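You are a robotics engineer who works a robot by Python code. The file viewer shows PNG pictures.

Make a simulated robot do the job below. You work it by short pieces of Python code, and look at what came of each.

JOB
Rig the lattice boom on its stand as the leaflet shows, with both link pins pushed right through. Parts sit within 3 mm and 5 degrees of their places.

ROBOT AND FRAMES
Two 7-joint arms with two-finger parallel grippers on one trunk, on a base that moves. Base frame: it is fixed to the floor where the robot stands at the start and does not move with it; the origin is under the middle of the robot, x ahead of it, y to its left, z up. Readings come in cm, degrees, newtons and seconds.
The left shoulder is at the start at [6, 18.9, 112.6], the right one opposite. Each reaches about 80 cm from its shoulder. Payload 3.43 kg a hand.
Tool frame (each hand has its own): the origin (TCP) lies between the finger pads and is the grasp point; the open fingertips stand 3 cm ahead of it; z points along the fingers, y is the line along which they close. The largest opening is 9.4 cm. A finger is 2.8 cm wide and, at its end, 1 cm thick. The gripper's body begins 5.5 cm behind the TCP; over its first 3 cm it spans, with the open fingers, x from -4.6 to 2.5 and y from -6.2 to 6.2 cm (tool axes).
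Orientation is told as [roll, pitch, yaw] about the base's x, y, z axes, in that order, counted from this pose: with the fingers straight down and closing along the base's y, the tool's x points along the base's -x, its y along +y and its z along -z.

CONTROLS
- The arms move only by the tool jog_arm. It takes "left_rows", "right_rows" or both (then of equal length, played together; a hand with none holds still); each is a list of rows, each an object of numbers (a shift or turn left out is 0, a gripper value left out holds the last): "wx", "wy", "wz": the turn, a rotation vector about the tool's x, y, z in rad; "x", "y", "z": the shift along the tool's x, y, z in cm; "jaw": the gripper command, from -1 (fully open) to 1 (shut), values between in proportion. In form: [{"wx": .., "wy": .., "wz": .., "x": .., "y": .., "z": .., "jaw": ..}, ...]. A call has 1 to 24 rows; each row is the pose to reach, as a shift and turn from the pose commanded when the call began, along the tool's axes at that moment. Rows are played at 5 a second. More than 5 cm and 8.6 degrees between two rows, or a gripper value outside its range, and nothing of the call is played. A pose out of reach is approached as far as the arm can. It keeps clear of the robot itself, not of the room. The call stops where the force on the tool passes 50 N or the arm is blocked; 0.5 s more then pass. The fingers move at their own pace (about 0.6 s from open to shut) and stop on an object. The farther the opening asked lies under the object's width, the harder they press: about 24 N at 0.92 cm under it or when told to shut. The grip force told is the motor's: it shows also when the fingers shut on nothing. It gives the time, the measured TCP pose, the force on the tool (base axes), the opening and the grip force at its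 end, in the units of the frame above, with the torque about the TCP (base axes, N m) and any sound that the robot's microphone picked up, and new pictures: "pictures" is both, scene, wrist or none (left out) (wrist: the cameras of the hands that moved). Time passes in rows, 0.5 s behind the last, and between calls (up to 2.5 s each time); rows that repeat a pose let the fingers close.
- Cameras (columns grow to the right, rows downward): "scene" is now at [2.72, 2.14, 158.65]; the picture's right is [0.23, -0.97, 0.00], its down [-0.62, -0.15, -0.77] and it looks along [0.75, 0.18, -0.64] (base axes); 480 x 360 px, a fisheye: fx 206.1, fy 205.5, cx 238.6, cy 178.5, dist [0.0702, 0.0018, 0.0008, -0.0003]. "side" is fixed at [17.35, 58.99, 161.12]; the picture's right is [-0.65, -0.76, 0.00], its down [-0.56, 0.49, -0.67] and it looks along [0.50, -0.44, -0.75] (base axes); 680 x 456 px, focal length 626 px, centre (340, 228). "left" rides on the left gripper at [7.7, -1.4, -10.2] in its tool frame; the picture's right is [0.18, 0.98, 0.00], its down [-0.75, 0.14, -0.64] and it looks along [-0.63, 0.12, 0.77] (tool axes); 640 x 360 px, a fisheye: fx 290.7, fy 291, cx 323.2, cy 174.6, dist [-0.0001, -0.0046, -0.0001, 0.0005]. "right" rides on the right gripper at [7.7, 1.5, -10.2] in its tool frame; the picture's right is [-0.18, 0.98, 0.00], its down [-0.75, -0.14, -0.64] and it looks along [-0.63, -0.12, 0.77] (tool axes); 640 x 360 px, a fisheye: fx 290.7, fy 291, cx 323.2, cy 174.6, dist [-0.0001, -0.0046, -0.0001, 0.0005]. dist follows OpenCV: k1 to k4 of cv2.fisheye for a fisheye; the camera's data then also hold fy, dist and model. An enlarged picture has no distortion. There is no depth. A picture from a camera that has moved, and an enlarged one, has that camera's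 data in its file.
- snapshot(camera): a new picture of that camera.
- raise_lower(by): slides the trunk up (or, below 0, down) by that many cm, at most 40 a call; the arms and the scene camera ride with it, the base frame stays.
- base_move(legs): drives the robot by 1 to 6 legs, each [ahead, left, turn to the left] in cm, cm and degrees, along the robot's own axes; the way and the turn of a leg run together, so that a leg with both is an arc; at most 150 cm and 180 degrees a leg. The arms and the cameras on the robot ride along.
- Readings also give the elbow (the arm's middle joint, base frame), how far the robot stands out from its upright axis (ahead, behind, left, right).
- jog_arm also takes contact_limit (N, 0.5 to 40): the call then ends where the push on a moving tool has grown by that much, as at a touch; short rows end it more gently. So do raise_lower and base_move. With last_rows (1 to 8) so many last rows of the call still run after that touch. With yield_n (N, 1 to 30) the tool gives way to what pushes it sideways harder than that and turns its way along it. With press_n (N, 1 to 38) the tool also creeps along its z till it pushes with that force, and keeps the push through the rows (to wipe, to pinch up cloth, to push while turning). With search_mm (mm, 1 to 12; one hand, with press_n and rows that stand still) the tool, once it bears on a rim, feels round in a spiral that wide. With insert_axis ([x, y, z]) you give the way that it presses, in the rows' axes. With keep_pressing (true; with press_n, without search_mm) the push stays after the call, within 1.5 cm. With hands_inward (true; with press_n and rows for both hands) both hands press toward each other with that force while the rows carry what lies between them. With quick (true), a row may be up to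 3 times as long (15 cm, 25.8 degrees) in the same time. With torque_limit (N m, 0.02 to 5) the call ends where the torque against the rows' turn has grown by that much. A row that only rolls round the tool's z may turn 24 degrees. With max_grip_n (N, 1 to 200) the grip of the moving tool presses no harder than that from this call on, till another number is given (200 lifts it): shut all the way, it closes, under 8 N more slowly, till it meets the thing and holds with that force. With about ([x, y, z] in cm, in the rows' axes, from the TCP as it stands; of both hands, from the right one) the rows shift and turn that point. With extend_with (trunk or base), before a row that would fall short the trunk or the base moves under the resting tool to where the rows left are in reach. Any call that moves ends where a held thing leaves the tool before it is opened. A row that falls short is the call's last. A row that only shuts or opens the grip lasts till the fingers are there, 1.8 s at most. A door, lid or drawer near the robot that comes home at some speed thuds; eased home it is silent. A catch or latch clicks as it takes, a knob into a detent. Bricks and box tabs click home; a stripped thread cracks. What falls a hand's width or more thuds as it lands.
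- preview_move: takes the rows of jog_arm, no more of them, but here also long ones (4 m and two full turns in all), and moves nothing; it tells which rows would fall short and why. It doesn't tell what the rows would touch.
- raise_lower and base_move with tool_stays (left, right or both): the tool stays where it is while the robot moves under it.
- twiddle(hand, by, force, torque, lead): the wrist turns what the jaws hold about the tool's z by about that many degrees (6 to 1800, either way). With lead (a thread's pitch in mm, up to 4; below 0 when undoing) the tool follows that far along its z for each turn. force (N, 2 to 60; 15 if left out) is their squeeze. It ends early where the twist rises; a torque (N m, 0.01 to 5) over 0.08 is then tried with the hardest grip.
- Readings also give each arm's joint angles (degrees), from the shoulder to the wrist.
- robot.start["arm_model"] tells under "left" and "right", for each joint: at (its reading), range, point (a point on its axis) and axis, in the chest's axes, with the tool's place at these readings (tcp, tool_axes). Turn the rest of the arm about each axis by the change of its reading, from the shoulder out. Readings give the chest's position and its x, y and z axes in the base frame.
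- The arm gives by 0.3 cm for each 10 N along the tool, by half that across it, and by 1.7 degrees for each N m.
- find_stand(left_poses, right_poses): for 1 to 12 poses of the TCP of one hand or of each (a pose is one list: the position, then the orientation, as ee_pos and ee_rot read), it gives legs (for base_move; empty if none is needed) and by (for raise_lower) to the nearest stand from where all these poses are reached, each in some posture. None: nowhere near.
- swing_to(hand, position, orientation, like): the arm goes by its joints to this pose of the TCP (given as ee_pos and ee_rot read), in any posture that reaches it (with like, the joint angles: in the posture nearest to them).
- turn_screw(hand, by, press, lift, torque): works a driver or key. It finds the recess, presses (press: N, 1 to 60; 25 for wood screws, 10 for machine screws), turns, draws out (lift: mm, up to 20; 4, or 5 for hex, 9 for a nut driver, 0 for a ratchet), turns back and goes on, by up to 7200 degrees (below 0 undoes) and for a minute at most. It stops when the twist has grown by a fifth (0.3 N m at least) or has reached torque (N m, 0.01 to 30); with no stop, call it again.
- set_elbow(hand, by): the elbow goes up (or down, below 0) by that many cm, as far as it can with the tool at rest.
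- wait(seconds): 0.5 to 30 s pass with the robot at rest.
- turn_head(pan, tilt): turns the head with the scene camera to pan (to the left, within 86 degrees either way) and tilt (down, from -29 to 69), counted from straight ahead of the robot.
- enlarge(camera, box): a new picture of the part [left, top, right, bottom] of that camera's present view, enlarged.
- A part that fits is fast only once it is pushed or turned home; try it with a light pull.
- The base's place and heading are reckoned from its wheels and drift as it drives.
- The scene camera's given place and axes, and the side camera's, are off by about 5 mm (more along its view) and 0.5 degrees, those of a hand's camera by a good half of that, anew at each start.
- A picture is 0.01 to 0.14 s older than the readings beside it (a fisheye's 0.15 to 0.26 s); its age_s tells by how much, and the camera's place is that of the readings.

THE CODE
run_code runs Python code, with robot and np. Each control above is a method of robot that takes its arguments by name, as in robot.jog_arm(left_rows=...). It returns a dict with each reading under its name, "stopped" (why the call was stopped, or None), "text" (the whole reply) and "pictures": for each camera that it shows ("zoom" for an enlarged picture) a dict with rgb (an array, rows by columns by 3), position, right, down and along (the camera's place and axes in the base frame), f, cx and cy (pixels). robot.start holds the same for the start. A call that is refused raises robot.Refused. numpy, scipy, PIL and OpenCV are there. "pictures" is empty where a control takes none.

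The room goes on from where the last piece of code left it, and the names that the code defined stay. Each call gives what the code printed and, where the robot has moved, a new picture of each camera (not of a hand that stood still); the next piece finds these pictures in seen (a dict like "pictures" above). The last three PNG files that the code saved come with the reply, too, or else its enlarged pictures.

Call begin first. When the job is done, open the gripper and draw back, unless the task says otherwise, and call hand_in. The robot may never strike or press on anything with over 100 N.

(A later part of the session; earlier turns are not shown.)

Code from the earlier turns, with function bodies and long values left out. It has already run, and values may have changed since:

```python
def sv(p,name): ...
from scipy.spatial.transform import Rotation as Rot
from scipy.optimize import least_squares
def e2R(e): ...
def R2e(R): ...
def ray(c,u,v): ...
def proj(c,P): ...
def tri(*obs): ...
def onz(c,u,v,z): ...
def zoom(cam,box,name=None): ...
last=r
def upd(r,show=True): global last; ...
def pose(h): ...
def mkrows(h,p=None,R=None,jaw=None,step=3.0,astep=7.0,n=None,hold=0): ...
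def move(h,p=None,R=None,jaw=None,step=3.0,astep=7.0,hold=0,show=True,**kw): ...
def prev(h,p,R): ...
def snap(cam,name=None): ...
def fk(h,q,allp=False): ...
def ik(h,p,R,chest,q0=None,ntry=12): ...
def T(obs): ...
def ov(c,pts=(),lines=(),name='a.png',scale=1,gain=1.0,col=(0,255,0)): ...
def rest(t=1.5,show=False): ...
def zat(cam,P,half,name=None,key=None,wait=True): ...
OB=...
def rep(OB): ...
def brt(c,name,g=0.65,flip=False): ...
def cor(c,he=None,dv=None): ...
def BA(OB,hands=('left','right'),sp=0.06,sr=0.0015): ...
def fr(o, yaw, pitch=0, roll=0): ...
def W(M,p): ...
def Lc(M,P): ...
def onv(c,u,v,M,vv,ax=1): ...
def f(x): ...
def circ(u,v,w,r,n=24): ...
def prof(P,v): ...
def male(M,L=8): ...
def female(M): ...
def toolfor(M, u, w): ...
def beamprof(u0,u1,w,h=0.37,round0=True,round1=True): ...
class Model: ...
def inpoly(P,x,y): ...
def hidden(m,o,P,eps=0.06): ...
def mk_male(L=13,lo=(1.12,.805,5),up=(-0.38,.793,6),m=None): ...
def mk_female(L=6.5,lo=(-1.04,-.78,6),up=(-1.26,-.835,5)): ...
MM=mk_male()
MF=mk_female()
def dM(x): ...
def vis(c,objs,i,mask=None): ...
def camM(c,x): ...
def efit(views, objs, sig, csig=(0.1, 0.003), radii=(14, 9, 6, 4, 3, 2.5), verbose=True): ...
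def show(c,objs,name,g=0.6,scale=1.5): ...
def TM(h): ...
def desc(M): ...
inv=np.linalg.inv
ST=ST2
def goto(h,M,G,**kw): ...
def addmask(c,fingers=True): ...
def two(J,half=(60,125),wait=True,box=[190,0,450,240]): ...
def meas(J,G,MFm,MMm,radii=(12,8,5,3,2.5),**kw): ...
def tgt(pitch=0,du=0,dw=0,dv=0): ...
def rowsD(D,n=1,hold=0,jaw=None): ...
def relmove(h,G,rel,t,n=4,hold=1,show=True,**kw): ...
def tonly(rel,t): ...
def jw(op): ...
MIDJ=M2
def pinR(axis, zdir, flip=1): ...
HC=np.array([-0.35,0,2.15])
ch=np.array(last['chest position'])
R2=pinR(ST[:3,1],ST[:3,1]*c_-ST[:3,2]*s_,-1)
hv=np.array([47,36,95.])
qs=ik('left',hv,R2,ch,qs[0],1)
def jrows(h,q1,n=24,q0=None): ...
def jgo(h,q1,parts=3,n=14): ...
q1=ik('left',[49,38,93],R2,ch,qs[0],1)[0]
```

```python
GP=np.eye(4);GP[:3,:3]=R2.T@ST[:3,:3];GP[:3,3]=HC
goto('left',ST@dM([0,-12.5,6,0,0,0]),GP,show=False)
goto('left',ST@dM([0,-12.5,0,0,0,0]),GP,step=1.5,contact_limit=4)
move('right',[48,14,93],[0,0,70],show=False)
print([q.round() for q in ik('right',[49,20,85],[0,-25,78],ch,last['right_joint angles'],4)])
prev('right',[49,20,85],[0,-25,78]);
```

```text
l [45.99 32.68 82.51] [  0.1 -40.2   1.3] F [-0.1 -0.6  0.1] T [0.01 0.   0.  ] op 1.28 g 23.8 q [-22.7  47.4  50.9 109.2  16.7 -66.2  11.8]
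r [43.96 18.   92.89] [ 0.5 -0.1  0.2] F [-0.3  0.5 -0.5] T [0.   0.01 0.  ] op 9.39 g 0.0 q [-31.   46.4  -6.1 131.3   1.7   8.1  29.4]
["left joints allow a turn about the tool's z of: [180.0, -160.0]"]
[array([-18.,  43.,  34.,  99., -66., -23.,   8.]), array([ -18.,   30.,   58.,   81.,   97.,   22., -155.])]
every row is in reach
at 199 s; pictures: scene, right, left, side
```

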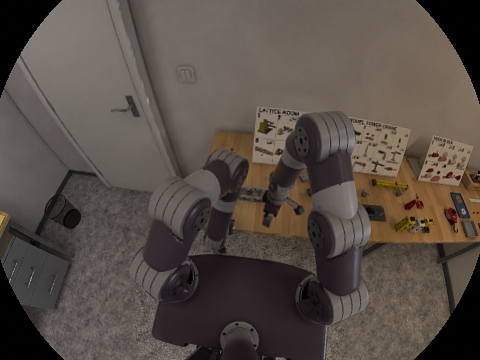

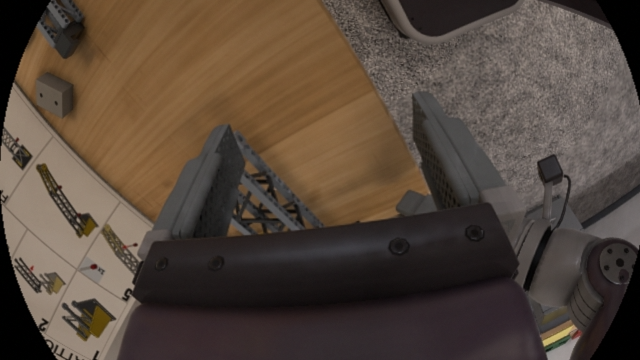

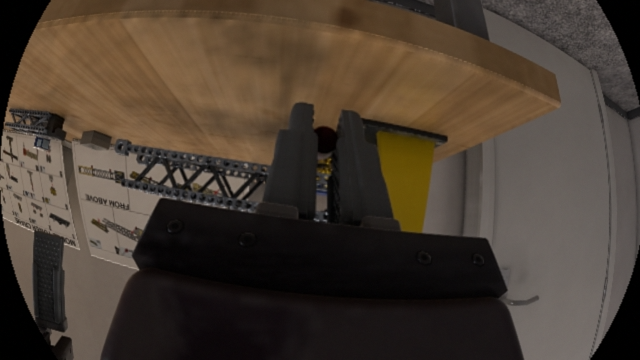

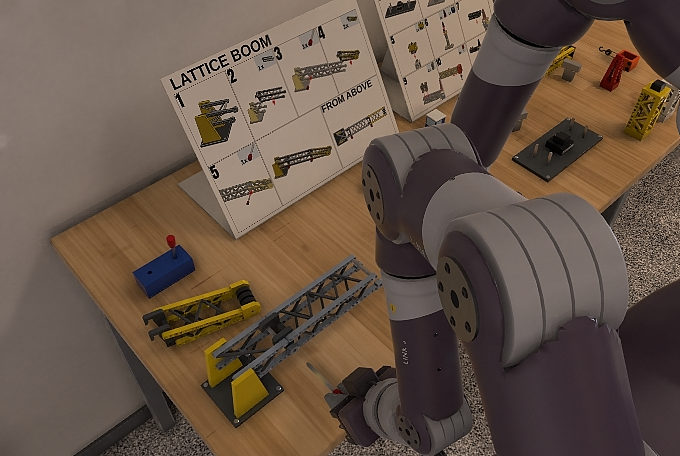

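```python
move('right',[48,19,86],[0,-25,72],step=2,contact_limit=5)
A=addmask(zat('right',[54.5,33,81.5],85,'a.png','I1'))
S=zoom('side',[245,310,359,400],'b.png');print({k:v for k,v in S.items() if k!='rgb'})
```

```text
l [45.97 32.66 82.53] [  0.1 -40.1   1.2] F [ 0.3 -0.8 -0.5] T [-0.01  0.01 -0.03] op 1.28 g 24.3 q [-22.7  47.6  51.  109.   16.6 -66.2  11.8]
r [48.05 19.13 86.12] [ -0.1 -25.1  71.8] F [0.  0.1 0. ] T [ 0.03 -0.02  0.02] op 9.39 g 0.0 q [ -18.2   18.3   73.3   75.6   98.3   20.1 -149.5]
["right joints allow a turn about the tool's z of: [360.0, -50.0]"]
{'position': array([ 17.35,  58.99, 161.12]), 'right': array([-0.65, -0.76,  0.  ]), 'down': array([-0.56,  0.49, -0.67]), 'along': array([ 0.5 , -0.44, -0.75]), 'f': 3173.9, 'cx': 532.5, 'cy': -415.5, 'age_s': 0.087}
at 204 s; pictures: scene, right, side, a.png, b.png
```

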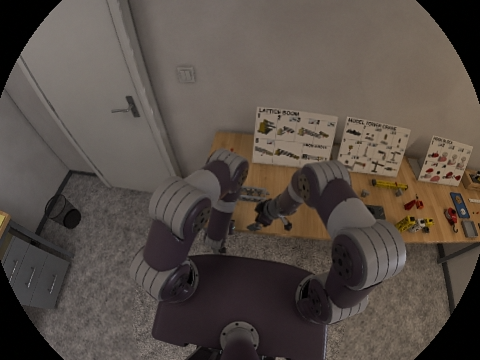

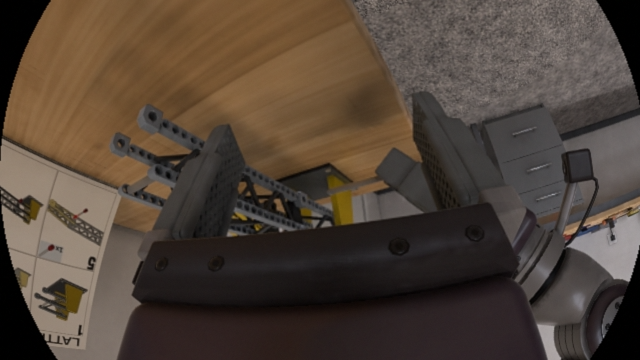

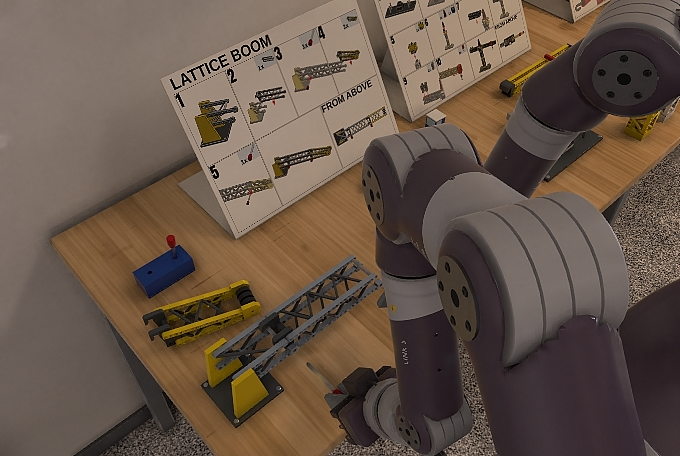

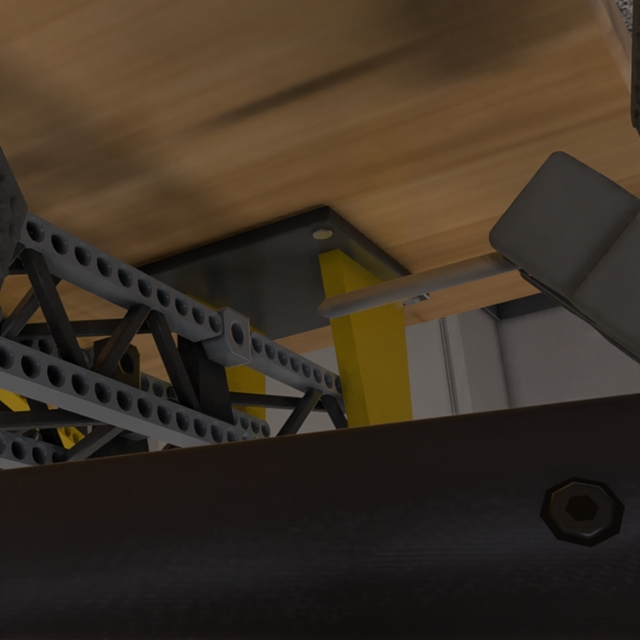

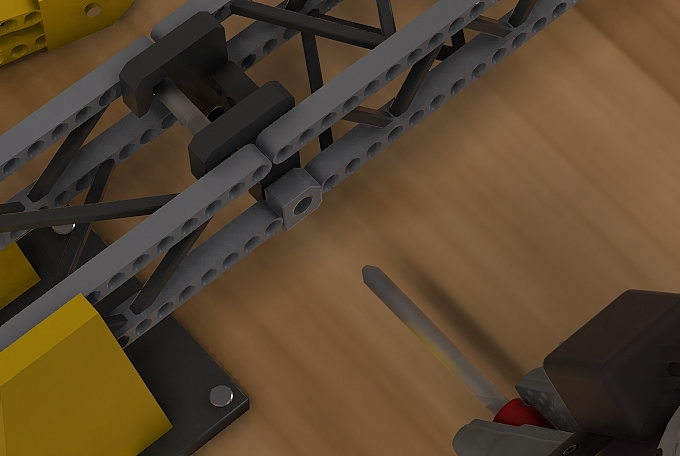

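```python
move('right',[49,21,89],[0,-20,72],step=2,contact_limit=5,show=False)
A=addmask(zat('right',[54.5,33,81.5],70,'a.png','I1'))
def pnp(c,pts,sig=(1.0,0.01)):
    c=cor(c)
    f=lambda x:np.r_[np.concatenate([(proj(camM(c,x),P)[0]-uv)/1.5 for P,uv in pts]),x/np.repeat(sig,3)]
    s=least_squares(f,np.zeros(6));print('pnp',s.x[:3],np.degrees(s.x[3:]),s.fun[:-6].round(1));return camM(c,s.x)
S=zoom('side',[245,310,359,400])
Sc=pnp(S,[(W(ST,[0,-2.78,0])[0],(302,206)),(T(OB['b2'])[0],(221,396)),(T(OB['b3'])[0],(63,226))])
(J2,M2),cc=efit([Sc],[(MF,ST),(MM,MIDJ)],[(0.001,0.0001),(0.01,0.002)],csig=(0.5,0.01),radii=(6,4,3,2.5,2.5))
SIDE={k:cc[0][k] for k in('position','right','down','along')}
show(cc[0],[(MF,J2),(MM,M2)],'b.png');show(A,[(MF,ST),(MM,MIDJ)],'c.png')
```

```text
pnp [-0.02  0.18  0.35] [0.09 0.14 0.25] [-0.   0.3 -0.1 -0.1  0.1 -0.2]
n 1612 med 0.41 dx [([0.0, -0.0, -0.0], [0.0, 0.0, -0.0]), ([-0.0, 0.0, 0.0], [-0.03, -0.01, 0.01]), ([-0.15, -0.14, 0.29], [-0.13, 0.07, -0.07])]
at 208 s; pictures: scene, right, side, a.png, b.png, c.png
```

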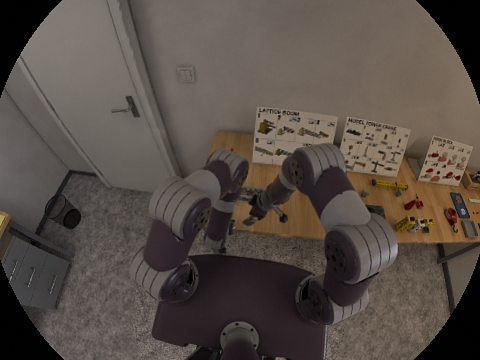

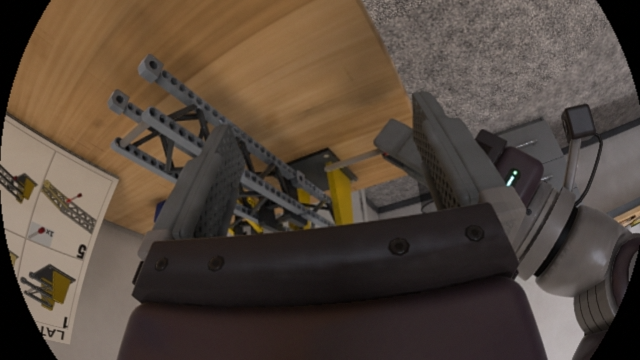

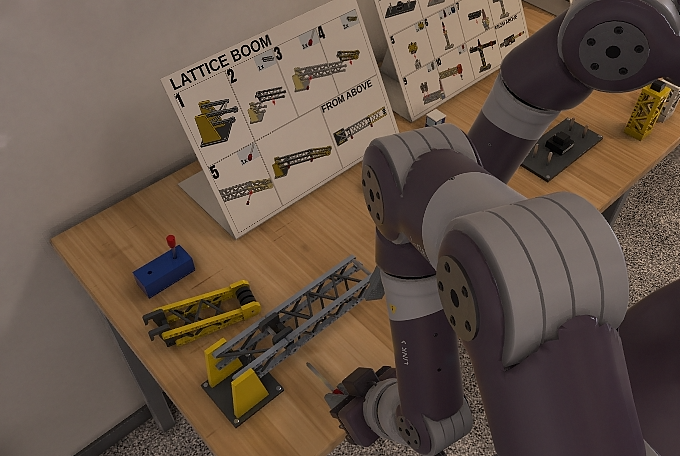

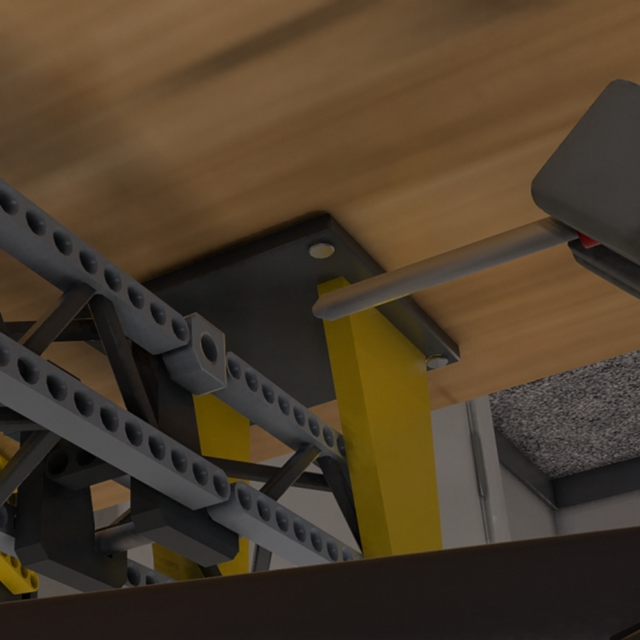

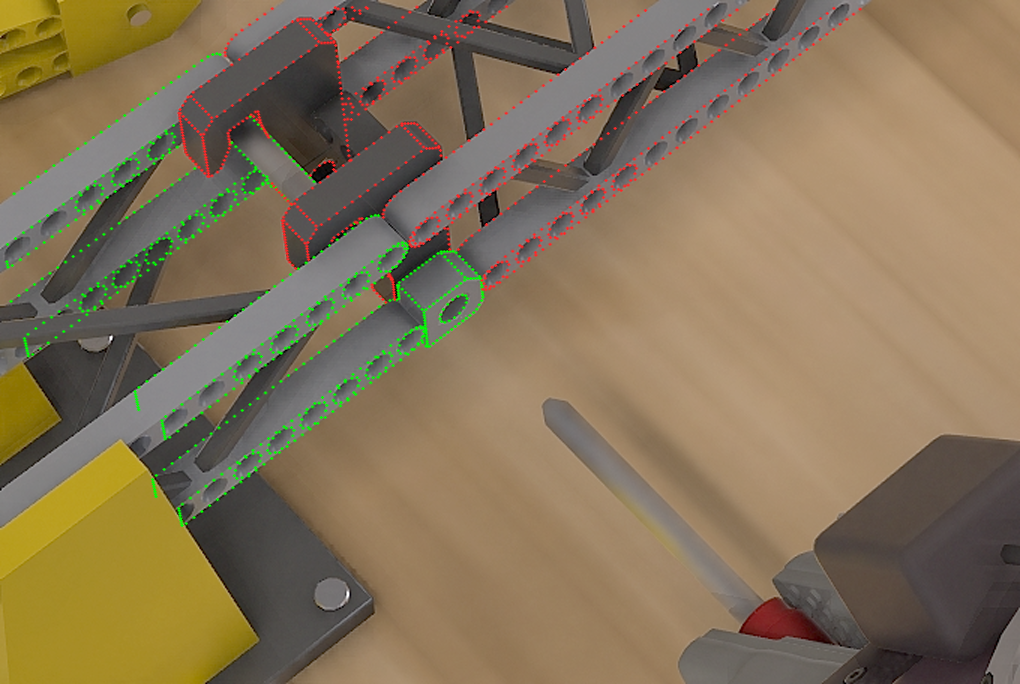

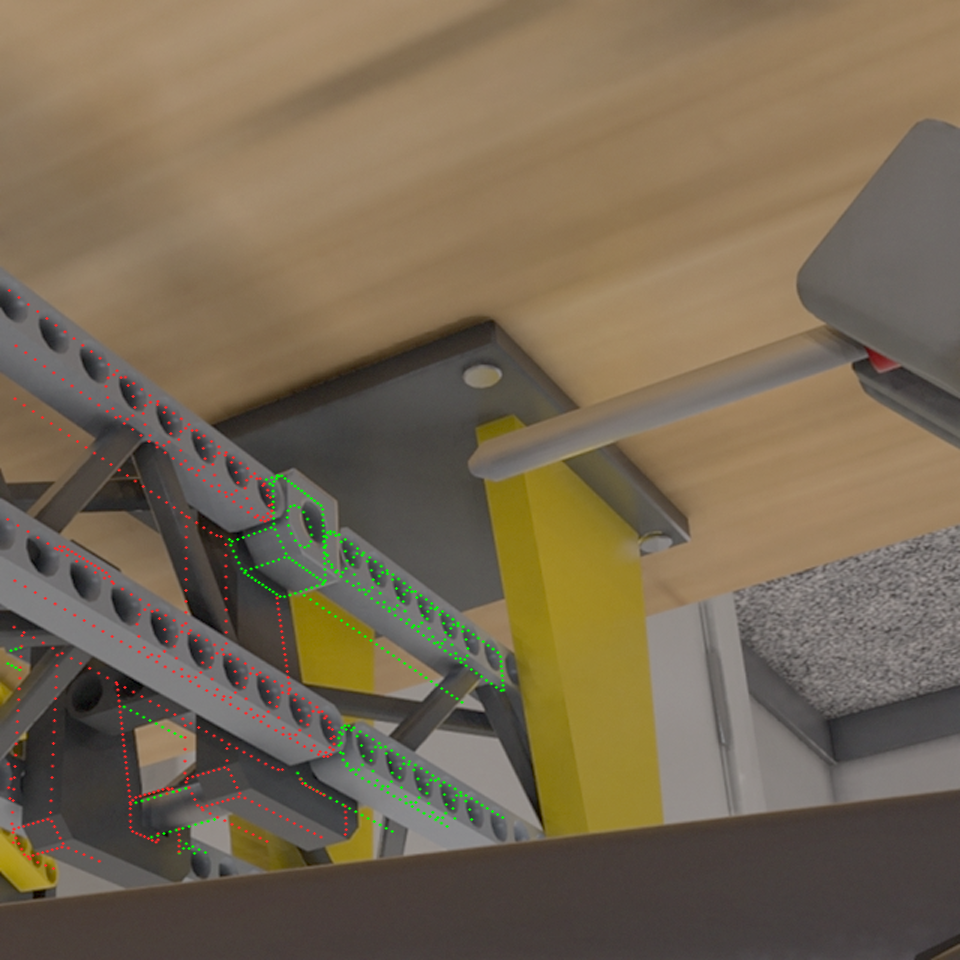

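```python
Ac=pnp(A,[(W(ST,[0,-2.78,0])[0],(209,347)),(T(OB['b2'])[0],(321,250)),(W(MIDJ,[1.12,-2.78,0])[0],(180,329))],sig=(0.4,0.003))
(J2,M2),cc2=efit([Ac],[(MF,ST),(MM,MIDJ)],[(0.001,0.0001),(0.01,0.002)],csig=(0.3,0.005),radii=(6,4,3,2.5,2.5))
Ac=cc2[0];Sc=cc[0]
tip=tri((Ac,315,311),(Sc,367,270));print('tip',Lc(ST,tip[0]),tip[1])
class Pin(Model):
    def __init__(s,v0=-5.6):
        super().__init__();s.v0=v0
    def samples(s,o):
        P=[];Tn=[];D=np.hypot(o[0],o[2]);a0=np.arctan2(o[2],o[0])
        for v in np.arange(s.v0,-0.02,0.06):
            r=0.3 if v<-0.4 else 0.3-(v+0.4)*0.35;dr=0 if v<-0.4 else -0.35
            for sg in(1,-1):
                a=a0+sg*np.arccos(r/D);e=np.array([np.cos(a),0,np.sin(a)]);P.append(e*r+[0,v,0]);t=e*dr+[0,1,0];Tn.append(t/np.linalg.norm(t))
        for a in np.arange(12)*np.pi/6:
            e=np.array([np.cos(a),0,np.sin(a)])
            if o[1]>0 or e@o<0: P.append(e*0.16);Tn.append(np.array([-e[2],0,e[0]]))
        return np.array(P),np.array(Tn)
PN=Pin()
M0=ST.copy();M0[:3,3]=tip[0]
(J2,M2,P2),c3=efit([Ac,Sc],[(MF,ST),(MM,MIDJ),(PN,M0)],[(0.001,0.0001),(0.01,0.002),np.array([.3,.3,.3,.05,1e-4,.05])],csig=(0.05,0.002),radii=(16,12,8,5,3,2.5))
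print(desc(inv(J2)@P2));objs=[(MF,J2),(MM,M2),(PN,P2)];show(c3[0],objs,'a.png');show(c3[1],objs,'b.png')
print(inv(TM('left'))@P2)
```

```text
pnp [-0.21  0.04  0.1 ] [-0.06 -0.01  0.04] [-0.4  0.3  0.1  0.7  0.2 -0.8]
n 1003 med 0.52 dx [([-0.0, -0.0, 0.0], [-0.0, 0.0, -0.0]), ([0.01, 0.01, -0.0], [-0.01, 0.03, 0.07]), ([0.09, 0.09, -0.02], [0.15, -0.15, -0.1])]
tip [[ 0.03 -5.58  0.05]] [0.03 0.03]
n 2992 med 0.4 dx [([-0.0, -0.0, 0.0], [0.0, 0.0, -0.0]), ([0.0, 0.01, -0.0], [-0.01, 0.02, 0.05]), ([-0.03, 0.15, 0.0], [-0.16, -0.0, -0.15]), ([0.01, 0.01, -0.0], [0.02, -0.01, -0.01]), ([-0.0, -0.0, 0.0], [0.0, -0.0, -0.02])]
uvw [-0.   -5.43  0.05]  roll,-pitch,yaw [-0.16 -0.   -0.15]
[[ 0.   -0.76 -0.65 -5.92]
 [-1.   -0.   -0.    0.  ]
 [-0.    0.65 -0.76  6.54]
 [ 0.    0.    0.    1.  ]]
at 208 s; pictures: a.png, b.png
```

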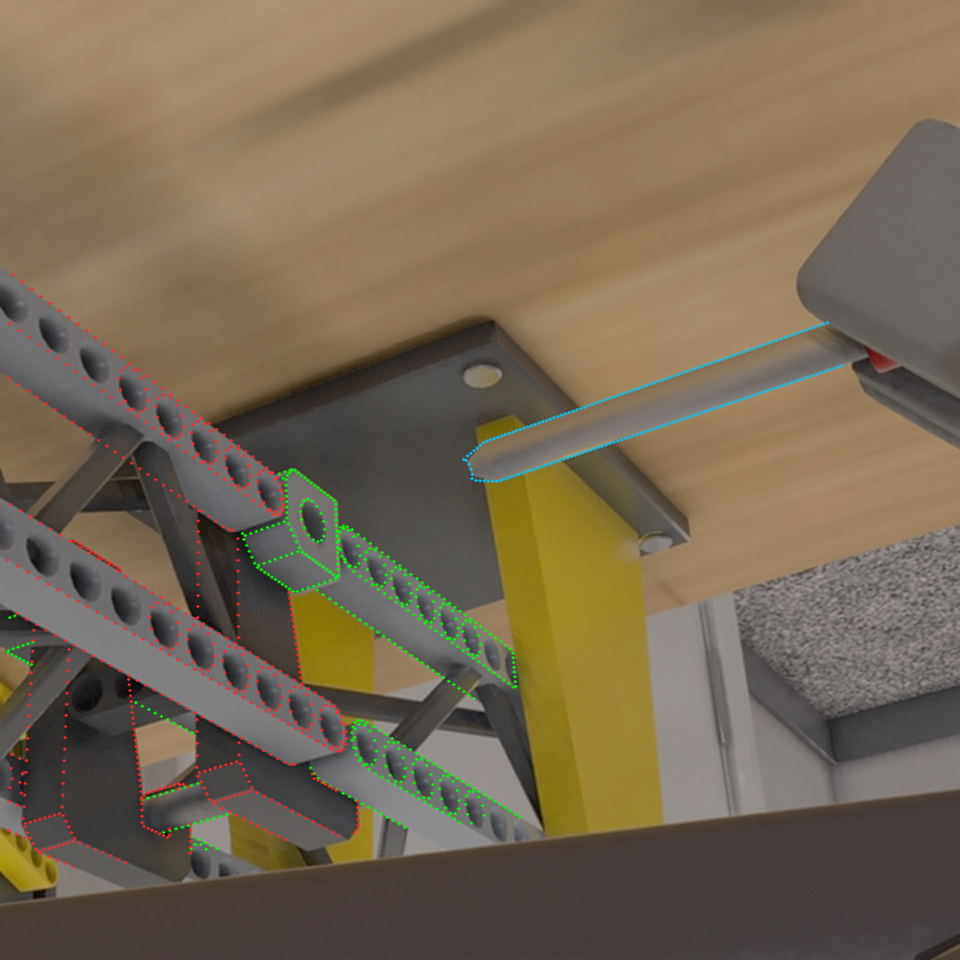

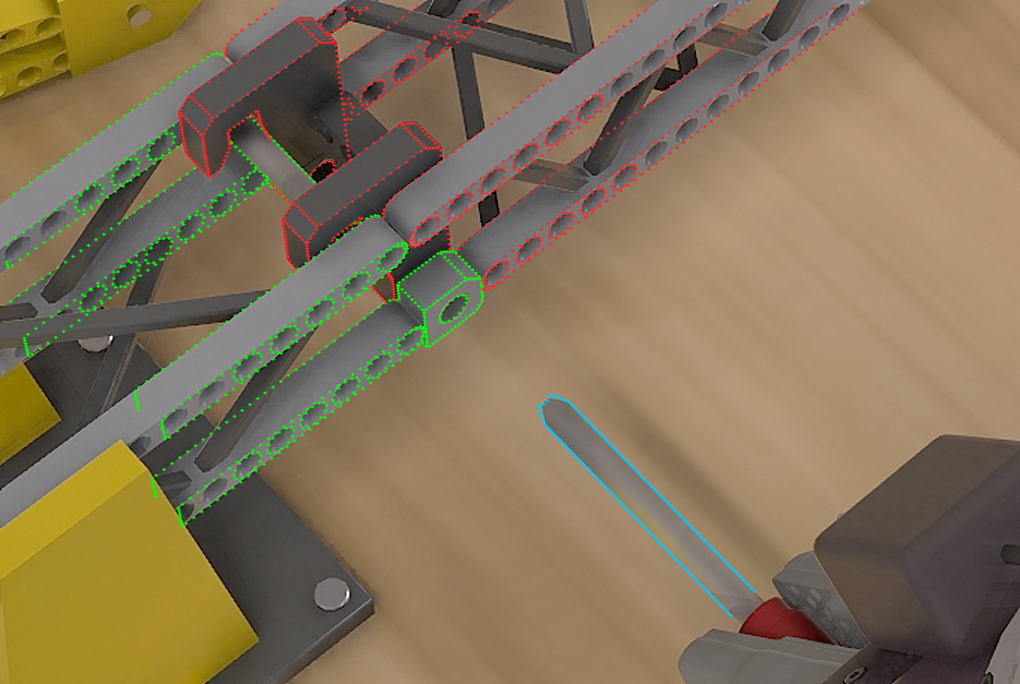

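```python
GP=inv(TM('left'))@P2;prel=inv(J2)@P2
CAMS={'right':c3[0],'side':c3[1]};BOX={'side':[245,310,359,400]}
u,v=proj(snap('right'),[54.5,33,81.5])[0];BOX['right']=[int(u-70),int(v-70),int(u+70),int(v+70)]
def pmeas(J,MFm,MMm,MMp,guess,cams=('right','side'),radii=(12,8,5,3,2.5,2.5)):
    rest();vs=[]
    for k in cams:
        z=zoom(k,BOX[k])
        if k in('left','right'): z['hand']=k;addmask(z);z.pop('hand')
        for n in('position','right','down','along'): z[n]=CAMS[k][n]
        vs.append(z)
    (J2,M2,P2),c3=efit(vs,[(MFm,J),(MMm,MMp),(PN,J@guess)],[(0.001,0.0001),(0.03,0.004),np.array([.2,.2,.2,.02,1e-4,.02])],csig=(0.1,0.002),radii=radii)
    for k,c in zip(cams,c3): CAMS[k]=c
    objs=[(MFm,J2),(MMm,M2),(PN,P2)];show(c3[0],objs,'a.png');show(c3[1],objs,'b.png')
    rel=inv(J2)@P2;print('PIN',desc(rel));print('SEC',desc(inv(J2)@M2),'F',last['left_contact_force'],last['left_wrist_torque']);return rel
def pt(v,u=0,w=0): return dM([u,v,w,0,0,0])
relmove('left',GP,prel,tonly(prel,pt(-3.1)),n=5,contact_limit=4)
prel=pmeas(ST,MF,MM,MIDJ,pt(-3.1))
```

```text
l [48.28 32.68 82.66] [  0.1 -40.1   1.2] F [-0.1 -0.3 -0.3] T [0.01 0.01 0.05] op 1.28 g 24.0 q [-20.   47.8  48.5 107.   15.3 -62.4   9.2]
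r [48.95 21.11 88.78] [  0.3 -20.3  72. ] F [-0.5 -0.8  0.8] T [0.   0.03 0.01] op 9.39 g 0.0 q [ -23.1   23.6   54.7   87.1   86.6   15.4 -133.5]
["left joints allow a turn about the tool's z of: [180.0, -160.0]"]
n 3019 med 0.39 dx [([-0.0, -0.0, 0.0], [0.0, 0.0, -0.0]), ([0.01, 0.02, -0.01], [-0.01, 0.02, 0.09]), ([0.02, -0.0, -0.01], [-0.3, -0.0, -0.1]), ([0.0, 0.01, -0.01], [0.02, -0.01, -0.02]), ([-0.0, 0.0, 0.01], [0.01, -0.01, -0.05])]
PIN uvw [ 0.02 -3.1  -0.01]  roll,-pitch,yaw [-0.3 -0.  -0.1]
SEC uvw [-0.02  0.05 -0.01]  roll,-pitch,yaw [ 0.01  0.08 -0.08] F [0.7, -0.5, 0.2] [0.0, 0.03, 0.01]
at 211 s; pictures: scene, left, side, a.png, b.png
```

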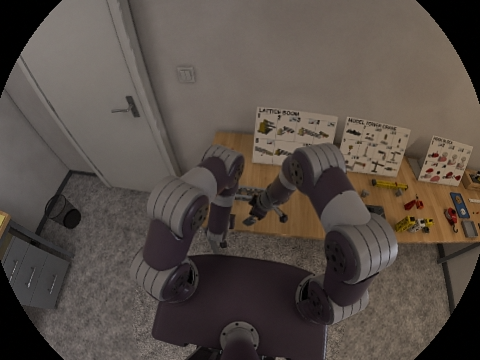

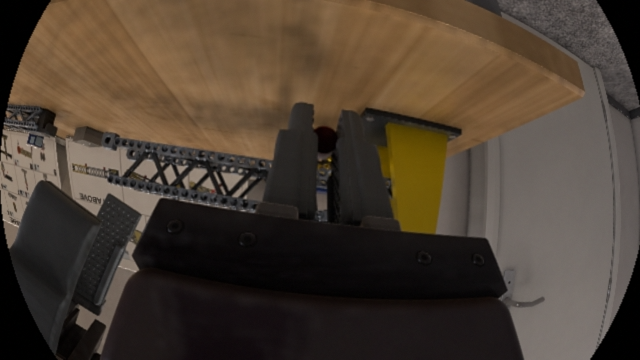

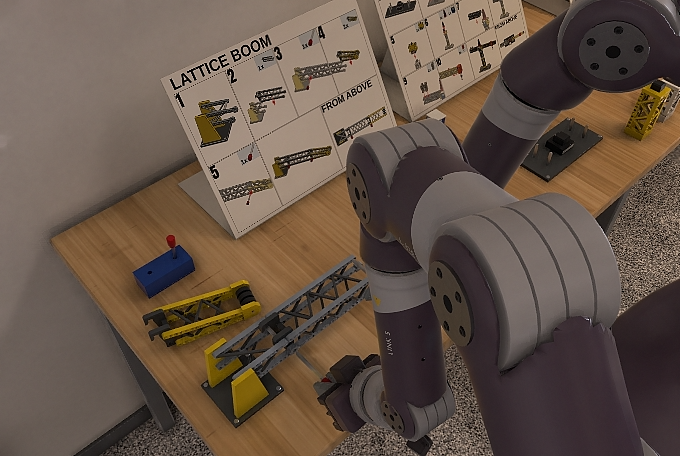

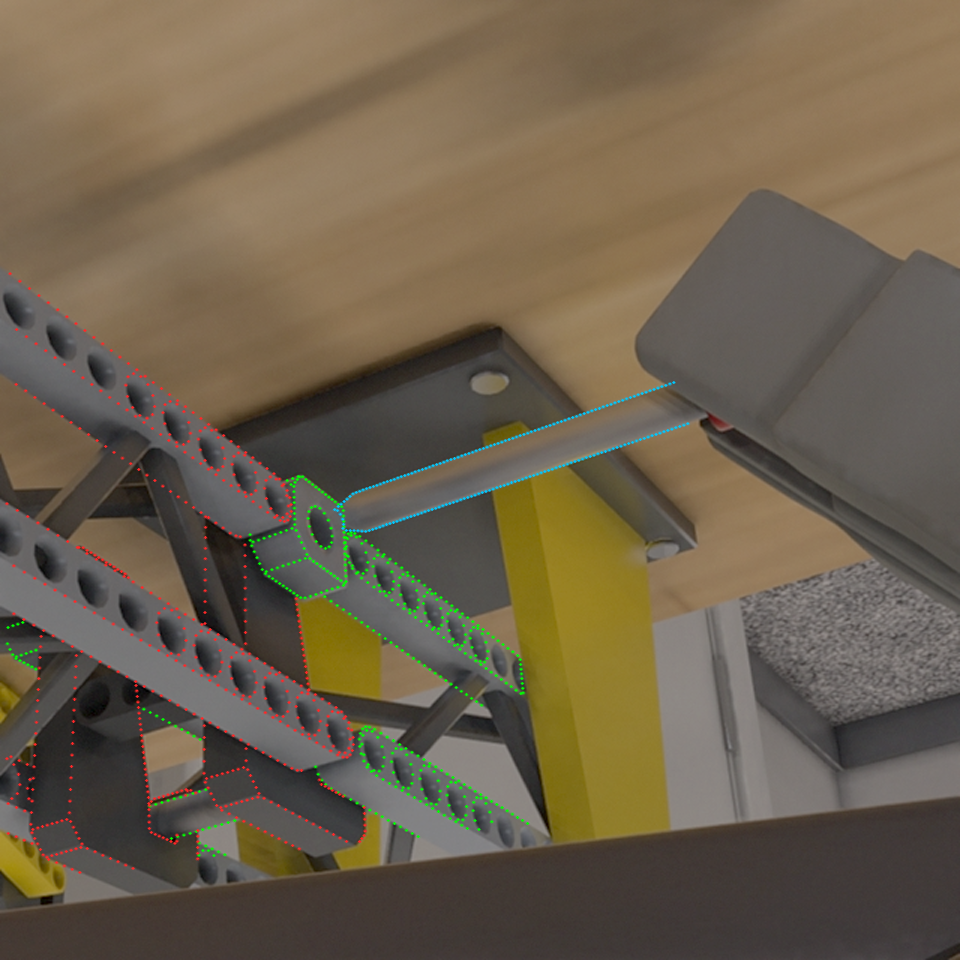

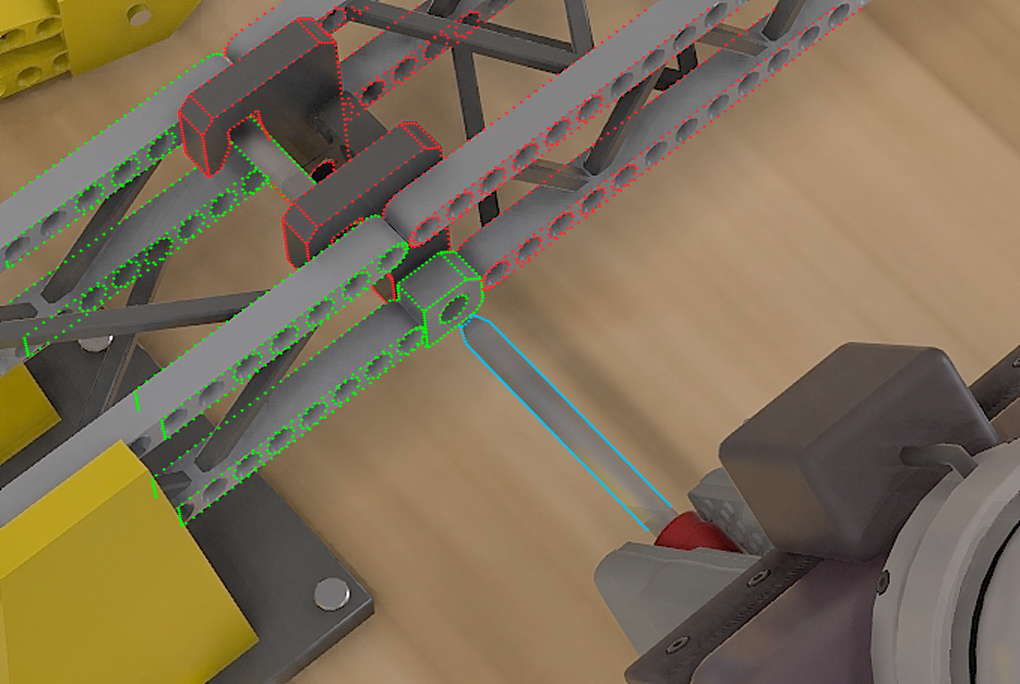

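```python
relmove('left',GP,prel,tonly(prel,pt(-0.3,-0.01)),n=16,contact_limit=5)
prel=pmeas(ST,MF,MM,MIDJ,inv(ST)@TM('left')@GP)
```

```text
l [51.03 32.74 82.61] [  0.  -40.1   1.2] F [-0.5 -0.1  0. ] T [-0.01  0.01 -0.01] op 1.28 g 23.7 q [-17.3  48.   45.6 104.6  14.  -57.7   6.7]
r [48.96 21.11 88.78] [  0.3 -20.3  72. ] F [ 0.9  0.  -0.1] T [-0.01  0.    0.  ] op 9.39 g 0.1 q [ -23.1   23.5   54.8   87.1   86.7   15.4 -133.5]
["left joints allow a turn about the tool's z of: [180.0, -160.0]"]
n 2854 med 0.42 dx [([-0.0, -0.0, 0.0], [0.0, 0.0, -0.0]), ([0.01, 0.02, -0.01], [-0.02, -0.0, 0.1]), ([-0.06, 0.16, -0.06], [-0.04, -0.0, -0.03]), ([-0.0, 0.01, -0.0], [0.02, 0.0, -0.01]), ([-0.0, -0.0, 0.0], [0.0, -0.0, -0.03])]
PIN uvw [-0.01 -0.22  0.06]  roll,-pitch,yaw [-0.21 -0.08 -0.24]
SEC uvw [-0.02  0.05 -0.01]  roll,-pitch,yaw [-0.01  0.06 -0.06] F [0.6, 0.3, -0.5] [-0.04, 0.02, -0.01]
at 216 s; pictures: scene, left, side, a.png, b.png
```

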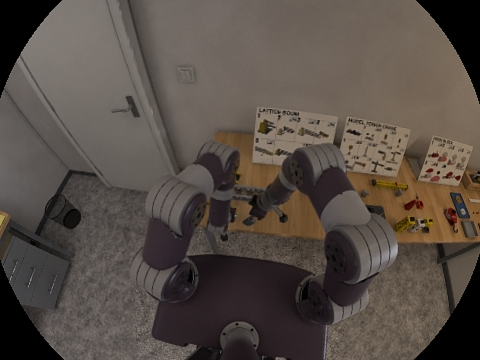

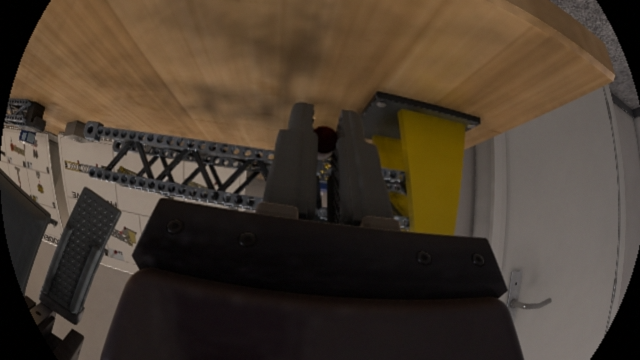

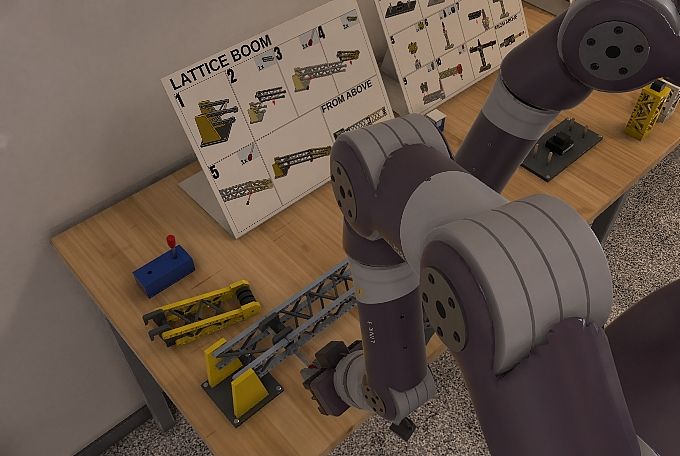

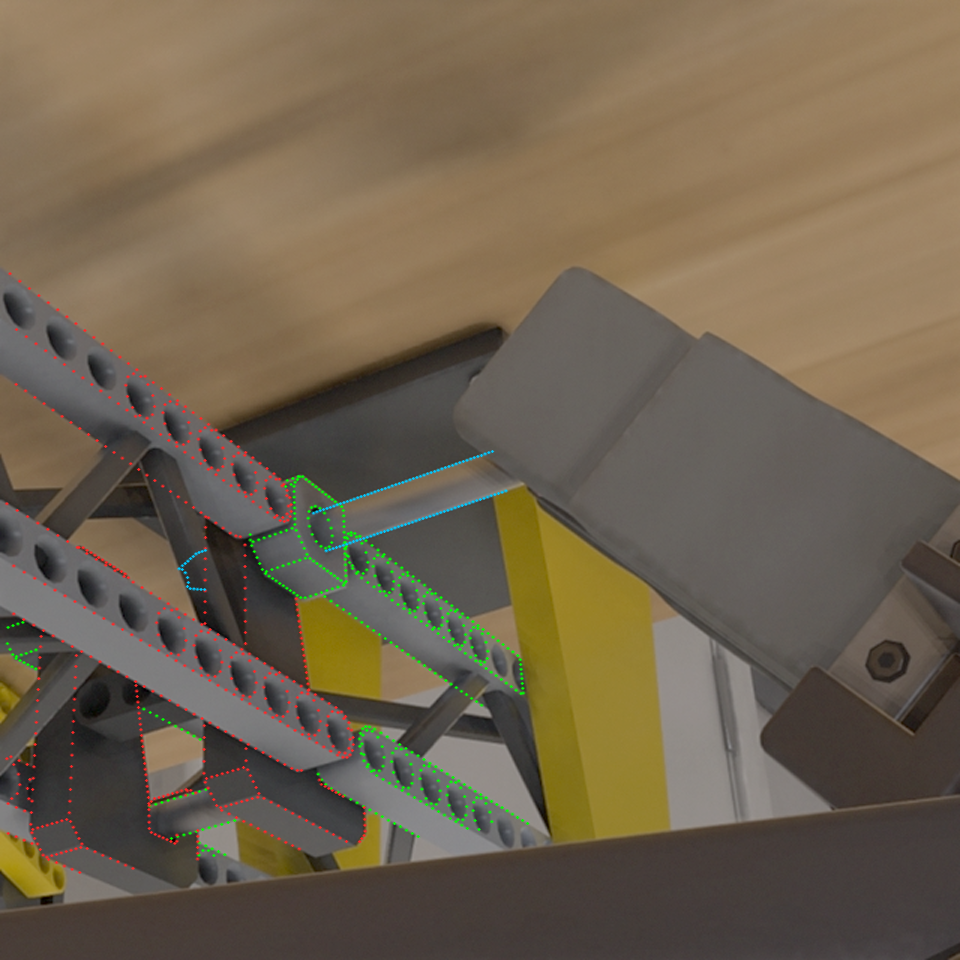

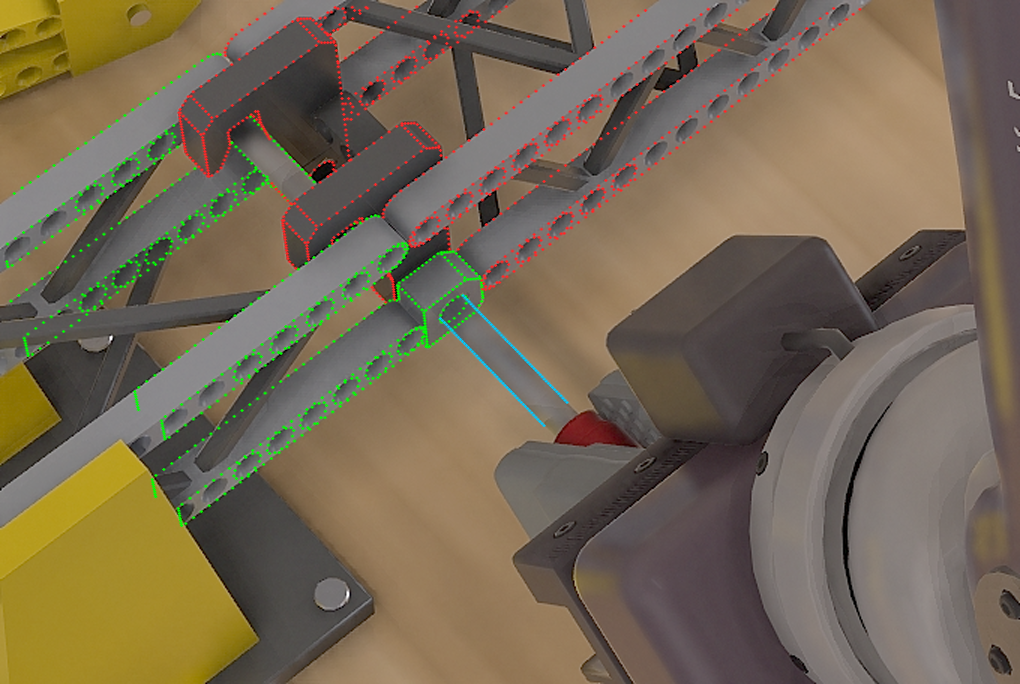

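```python
prel=pt(-0.3,-0.01,0.04)
relmove('left',GP,prel,pt(3.0,-0.01,0.0),n=20,contact_limit=5)
prel=pmeas(ST,MF,MM,MIDJ,inv(ST)@TM('left')@GP)
```

```text
l [54.21 32.75 82.61] [ -0.1 -39.6   1.1] F [-3.9  1.7  0.7] T [ 0.   -0.02  0.09] op 1.28 g 23.9 q [-15.1  49.1  42.3 101.   13.1 -51.8   4.3]
r [48.92 21.13 88.8 ] [  0.2 -20.3  72. ] F [ 1.1 -0.2 -1. ] T [0.02 0.   0.01] op 9.39 g 0.2 q [ -23.    23.6   54.7   87.1   86.6   15.4 -133.5]
["left joints allow a turn about the tool's z of: [170.0, -170.0]"]
n 2423 med 0.42 dx [([-0.0, -0.0, 0.0], [0.0, -0.0, 0.0]), ([0.0, 0.02, -0.01], [-0.03, 0.02, 0.07]), ([-0.0, 0.0, -0.09], [0.12, -0.0, -0.38]), ([0.03, 0.0, -0.04], [-0.0, 0.02, 0.02]), ([-0.01, -0.0, -0.02], [-0.01, 0.01, 0.02])]
PIN uvw [ 0.13  2.79 -0.06]  roll,-pitch,yaw [-0.54 -0.16 -0.76]
SEC uvw [-0.02  0.05 -0.01]  roll,-pitch,yaw [-0.02  0.08 -0.09] F [-4.1, 1.7, 0.8] [0.0, -0.04, 0.1]
at 222 s; pictures: scene, left, side, a.png, b.png
```

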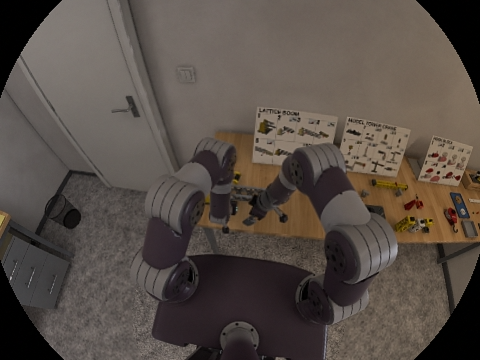

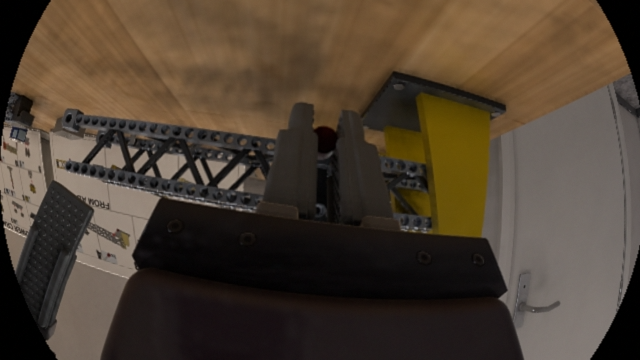

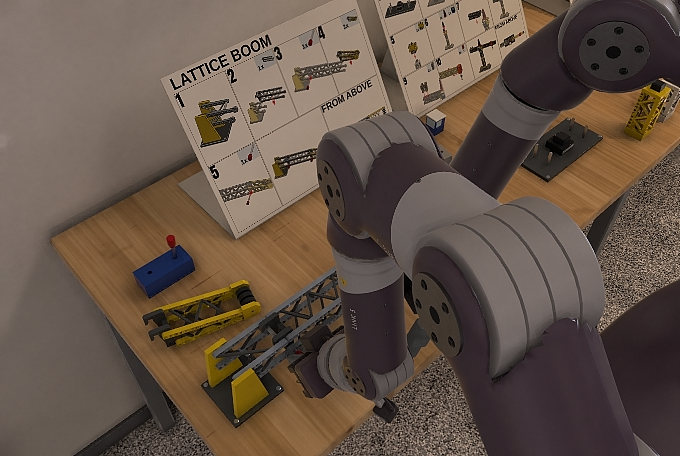

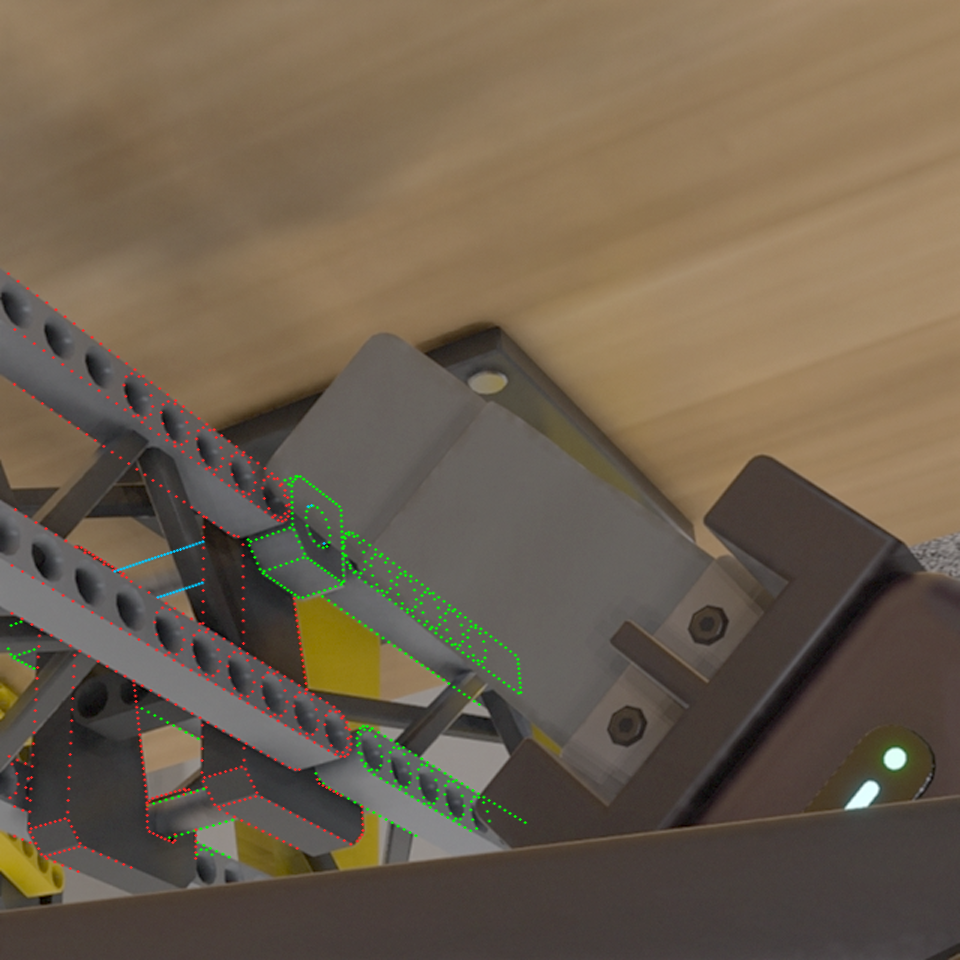

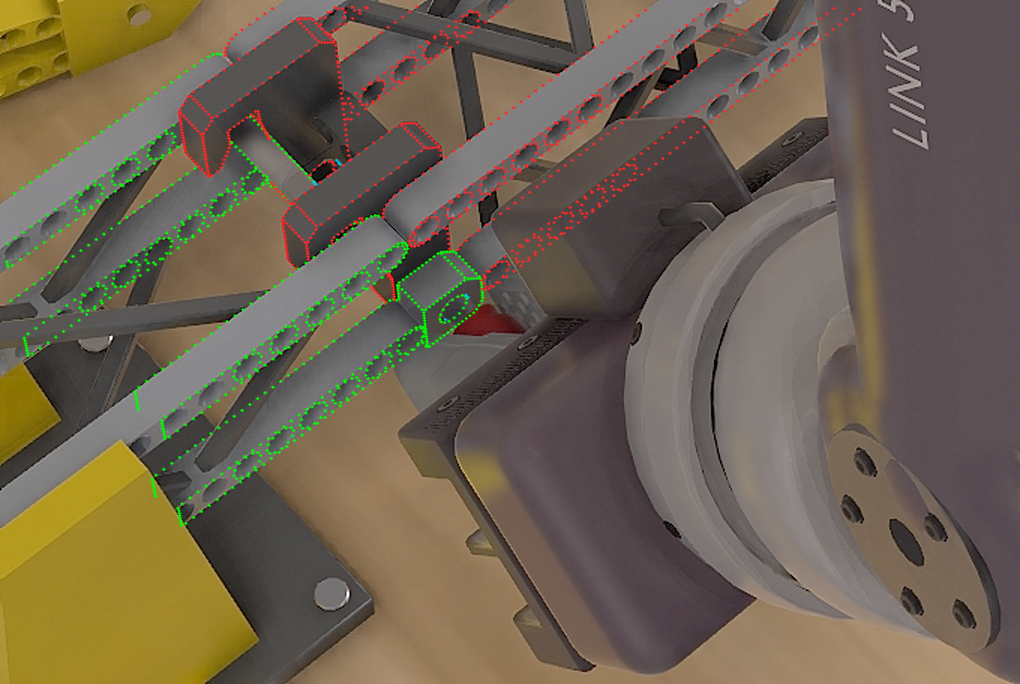

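```python
def shiftJ(h,J,d,n=2,hold=1,jaw=None,show=True,**kw):
    p,R=pose(h);D=np.eye(4);D[:3,3]=R.T@J[:3,:3]@np.array(d,float)
    return upd(robot.jog_arm(**{h+'_rows':rowsD(D,n,hold,jaw)},**kw),show)
shiftJ('left',ST,[0,-0.12,0])
upd(robot.jog_arm(left_rows=[{'jaw':jw(o)} for o in(0.8,1.2,1.6,2.0,2.4,2.6,2.6)]))
shiftJ('left',ST,[0,-4.5,0],n=6)
upd(robot.jog_arm(left_rows=[{'jaw':1}]*4),False)
prel=pmeas(ST,MF,MM,MIDJ,pt(2.8))
```

```text
l [54.22 32.75 82.61] [  0.1 -39.7   1.1] F [-4.8  1.7  0.8] T [ 0.03 -0.02  0.08] op 1.28 g 24.0 q [-15.1  49.1  42.3 101.   13.1 -51.7   4.3]
r [48.93 21.12 88.79] [  0.2 -20.3  72. ] F [0.  0.5 0.2] T [-0.03 -0.02  0.03] op 9.39 g 0.0 q [ -23.    23.6   54.7   87.1   86.6   15.4 -133.5]
["left joints allow a turn about the tool's z of: [170.0, -170.0]"]
l [54.19 32.76 82.59] [  0.  -39.6   1.1] F [ 0.3 -0.7 -0.2] T [ 0.04  0.   -0.01] op 2.59 g 0.1 q [-15.   49.   42.4 101.1  12.8 -51.9   4.4]
r [48.96 21.11 88.78] [  0.3 -20.3  72. ] F [-0.1 -0.2  0.2] T [-0.01  0.01 -0.01] op 9.39 g 0.1 q [ -23.1   23.5   54.8   87.1   86.7   15.4 -133.5]
["left joints allow a turn about the tool's z of: [170.0, -170.0]"]
l [49.84 32.83 82.57] [  0.  -39.6   1.1] F [-1.   0.1 -0.1] T [ 0.01  0.01 -0.01] op 2.59 g 0.1 q [-18.3  47.4  47.2 105.6  14.1 -59.1   7.6]
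r [48.95 21.11 88.78] [  0.3 -20.3  72. ] F [-0.8  0.2 -0.1] T [0. 0. 0.] op 9.39 g 0.1 q [ -23.    23.6   54.7   87.1   86.6   15.4 -133.5]
["left joints allow a turn about the tool's z of: [180.0, -160.0]"]
n 2657 med 0.45 dx [([-0.0, -0.0, 0.0], [0.0, 0.0, -0.0]), ([0.01, 0.02, -0.01], [-0.02, -0.01, 0.11]), ([0.01, -0.0, -0.04], [-0.07, -0.0, -0.04]), ([-0.03, 0.01, 0.02], [0.02, -0.02, -0.01]), ([-0.0, -0.0, 0.0], [0.0, -0.01, -0.03])]
PIN uvw [ 0.01  2.8  -0.04]  roll,-pitch,yaw [-0.07 -0.   -0.04]
SEC uvw [-0.02  0.05 -0.01]  roll,-pitch,yaw [-0.01  0.06 -0.06] F [0.0, 0.3, -0.2] [-0.01, 0.01, 0.01]
at 230 s; pictures: scene, left, side, a.png, b.png
```

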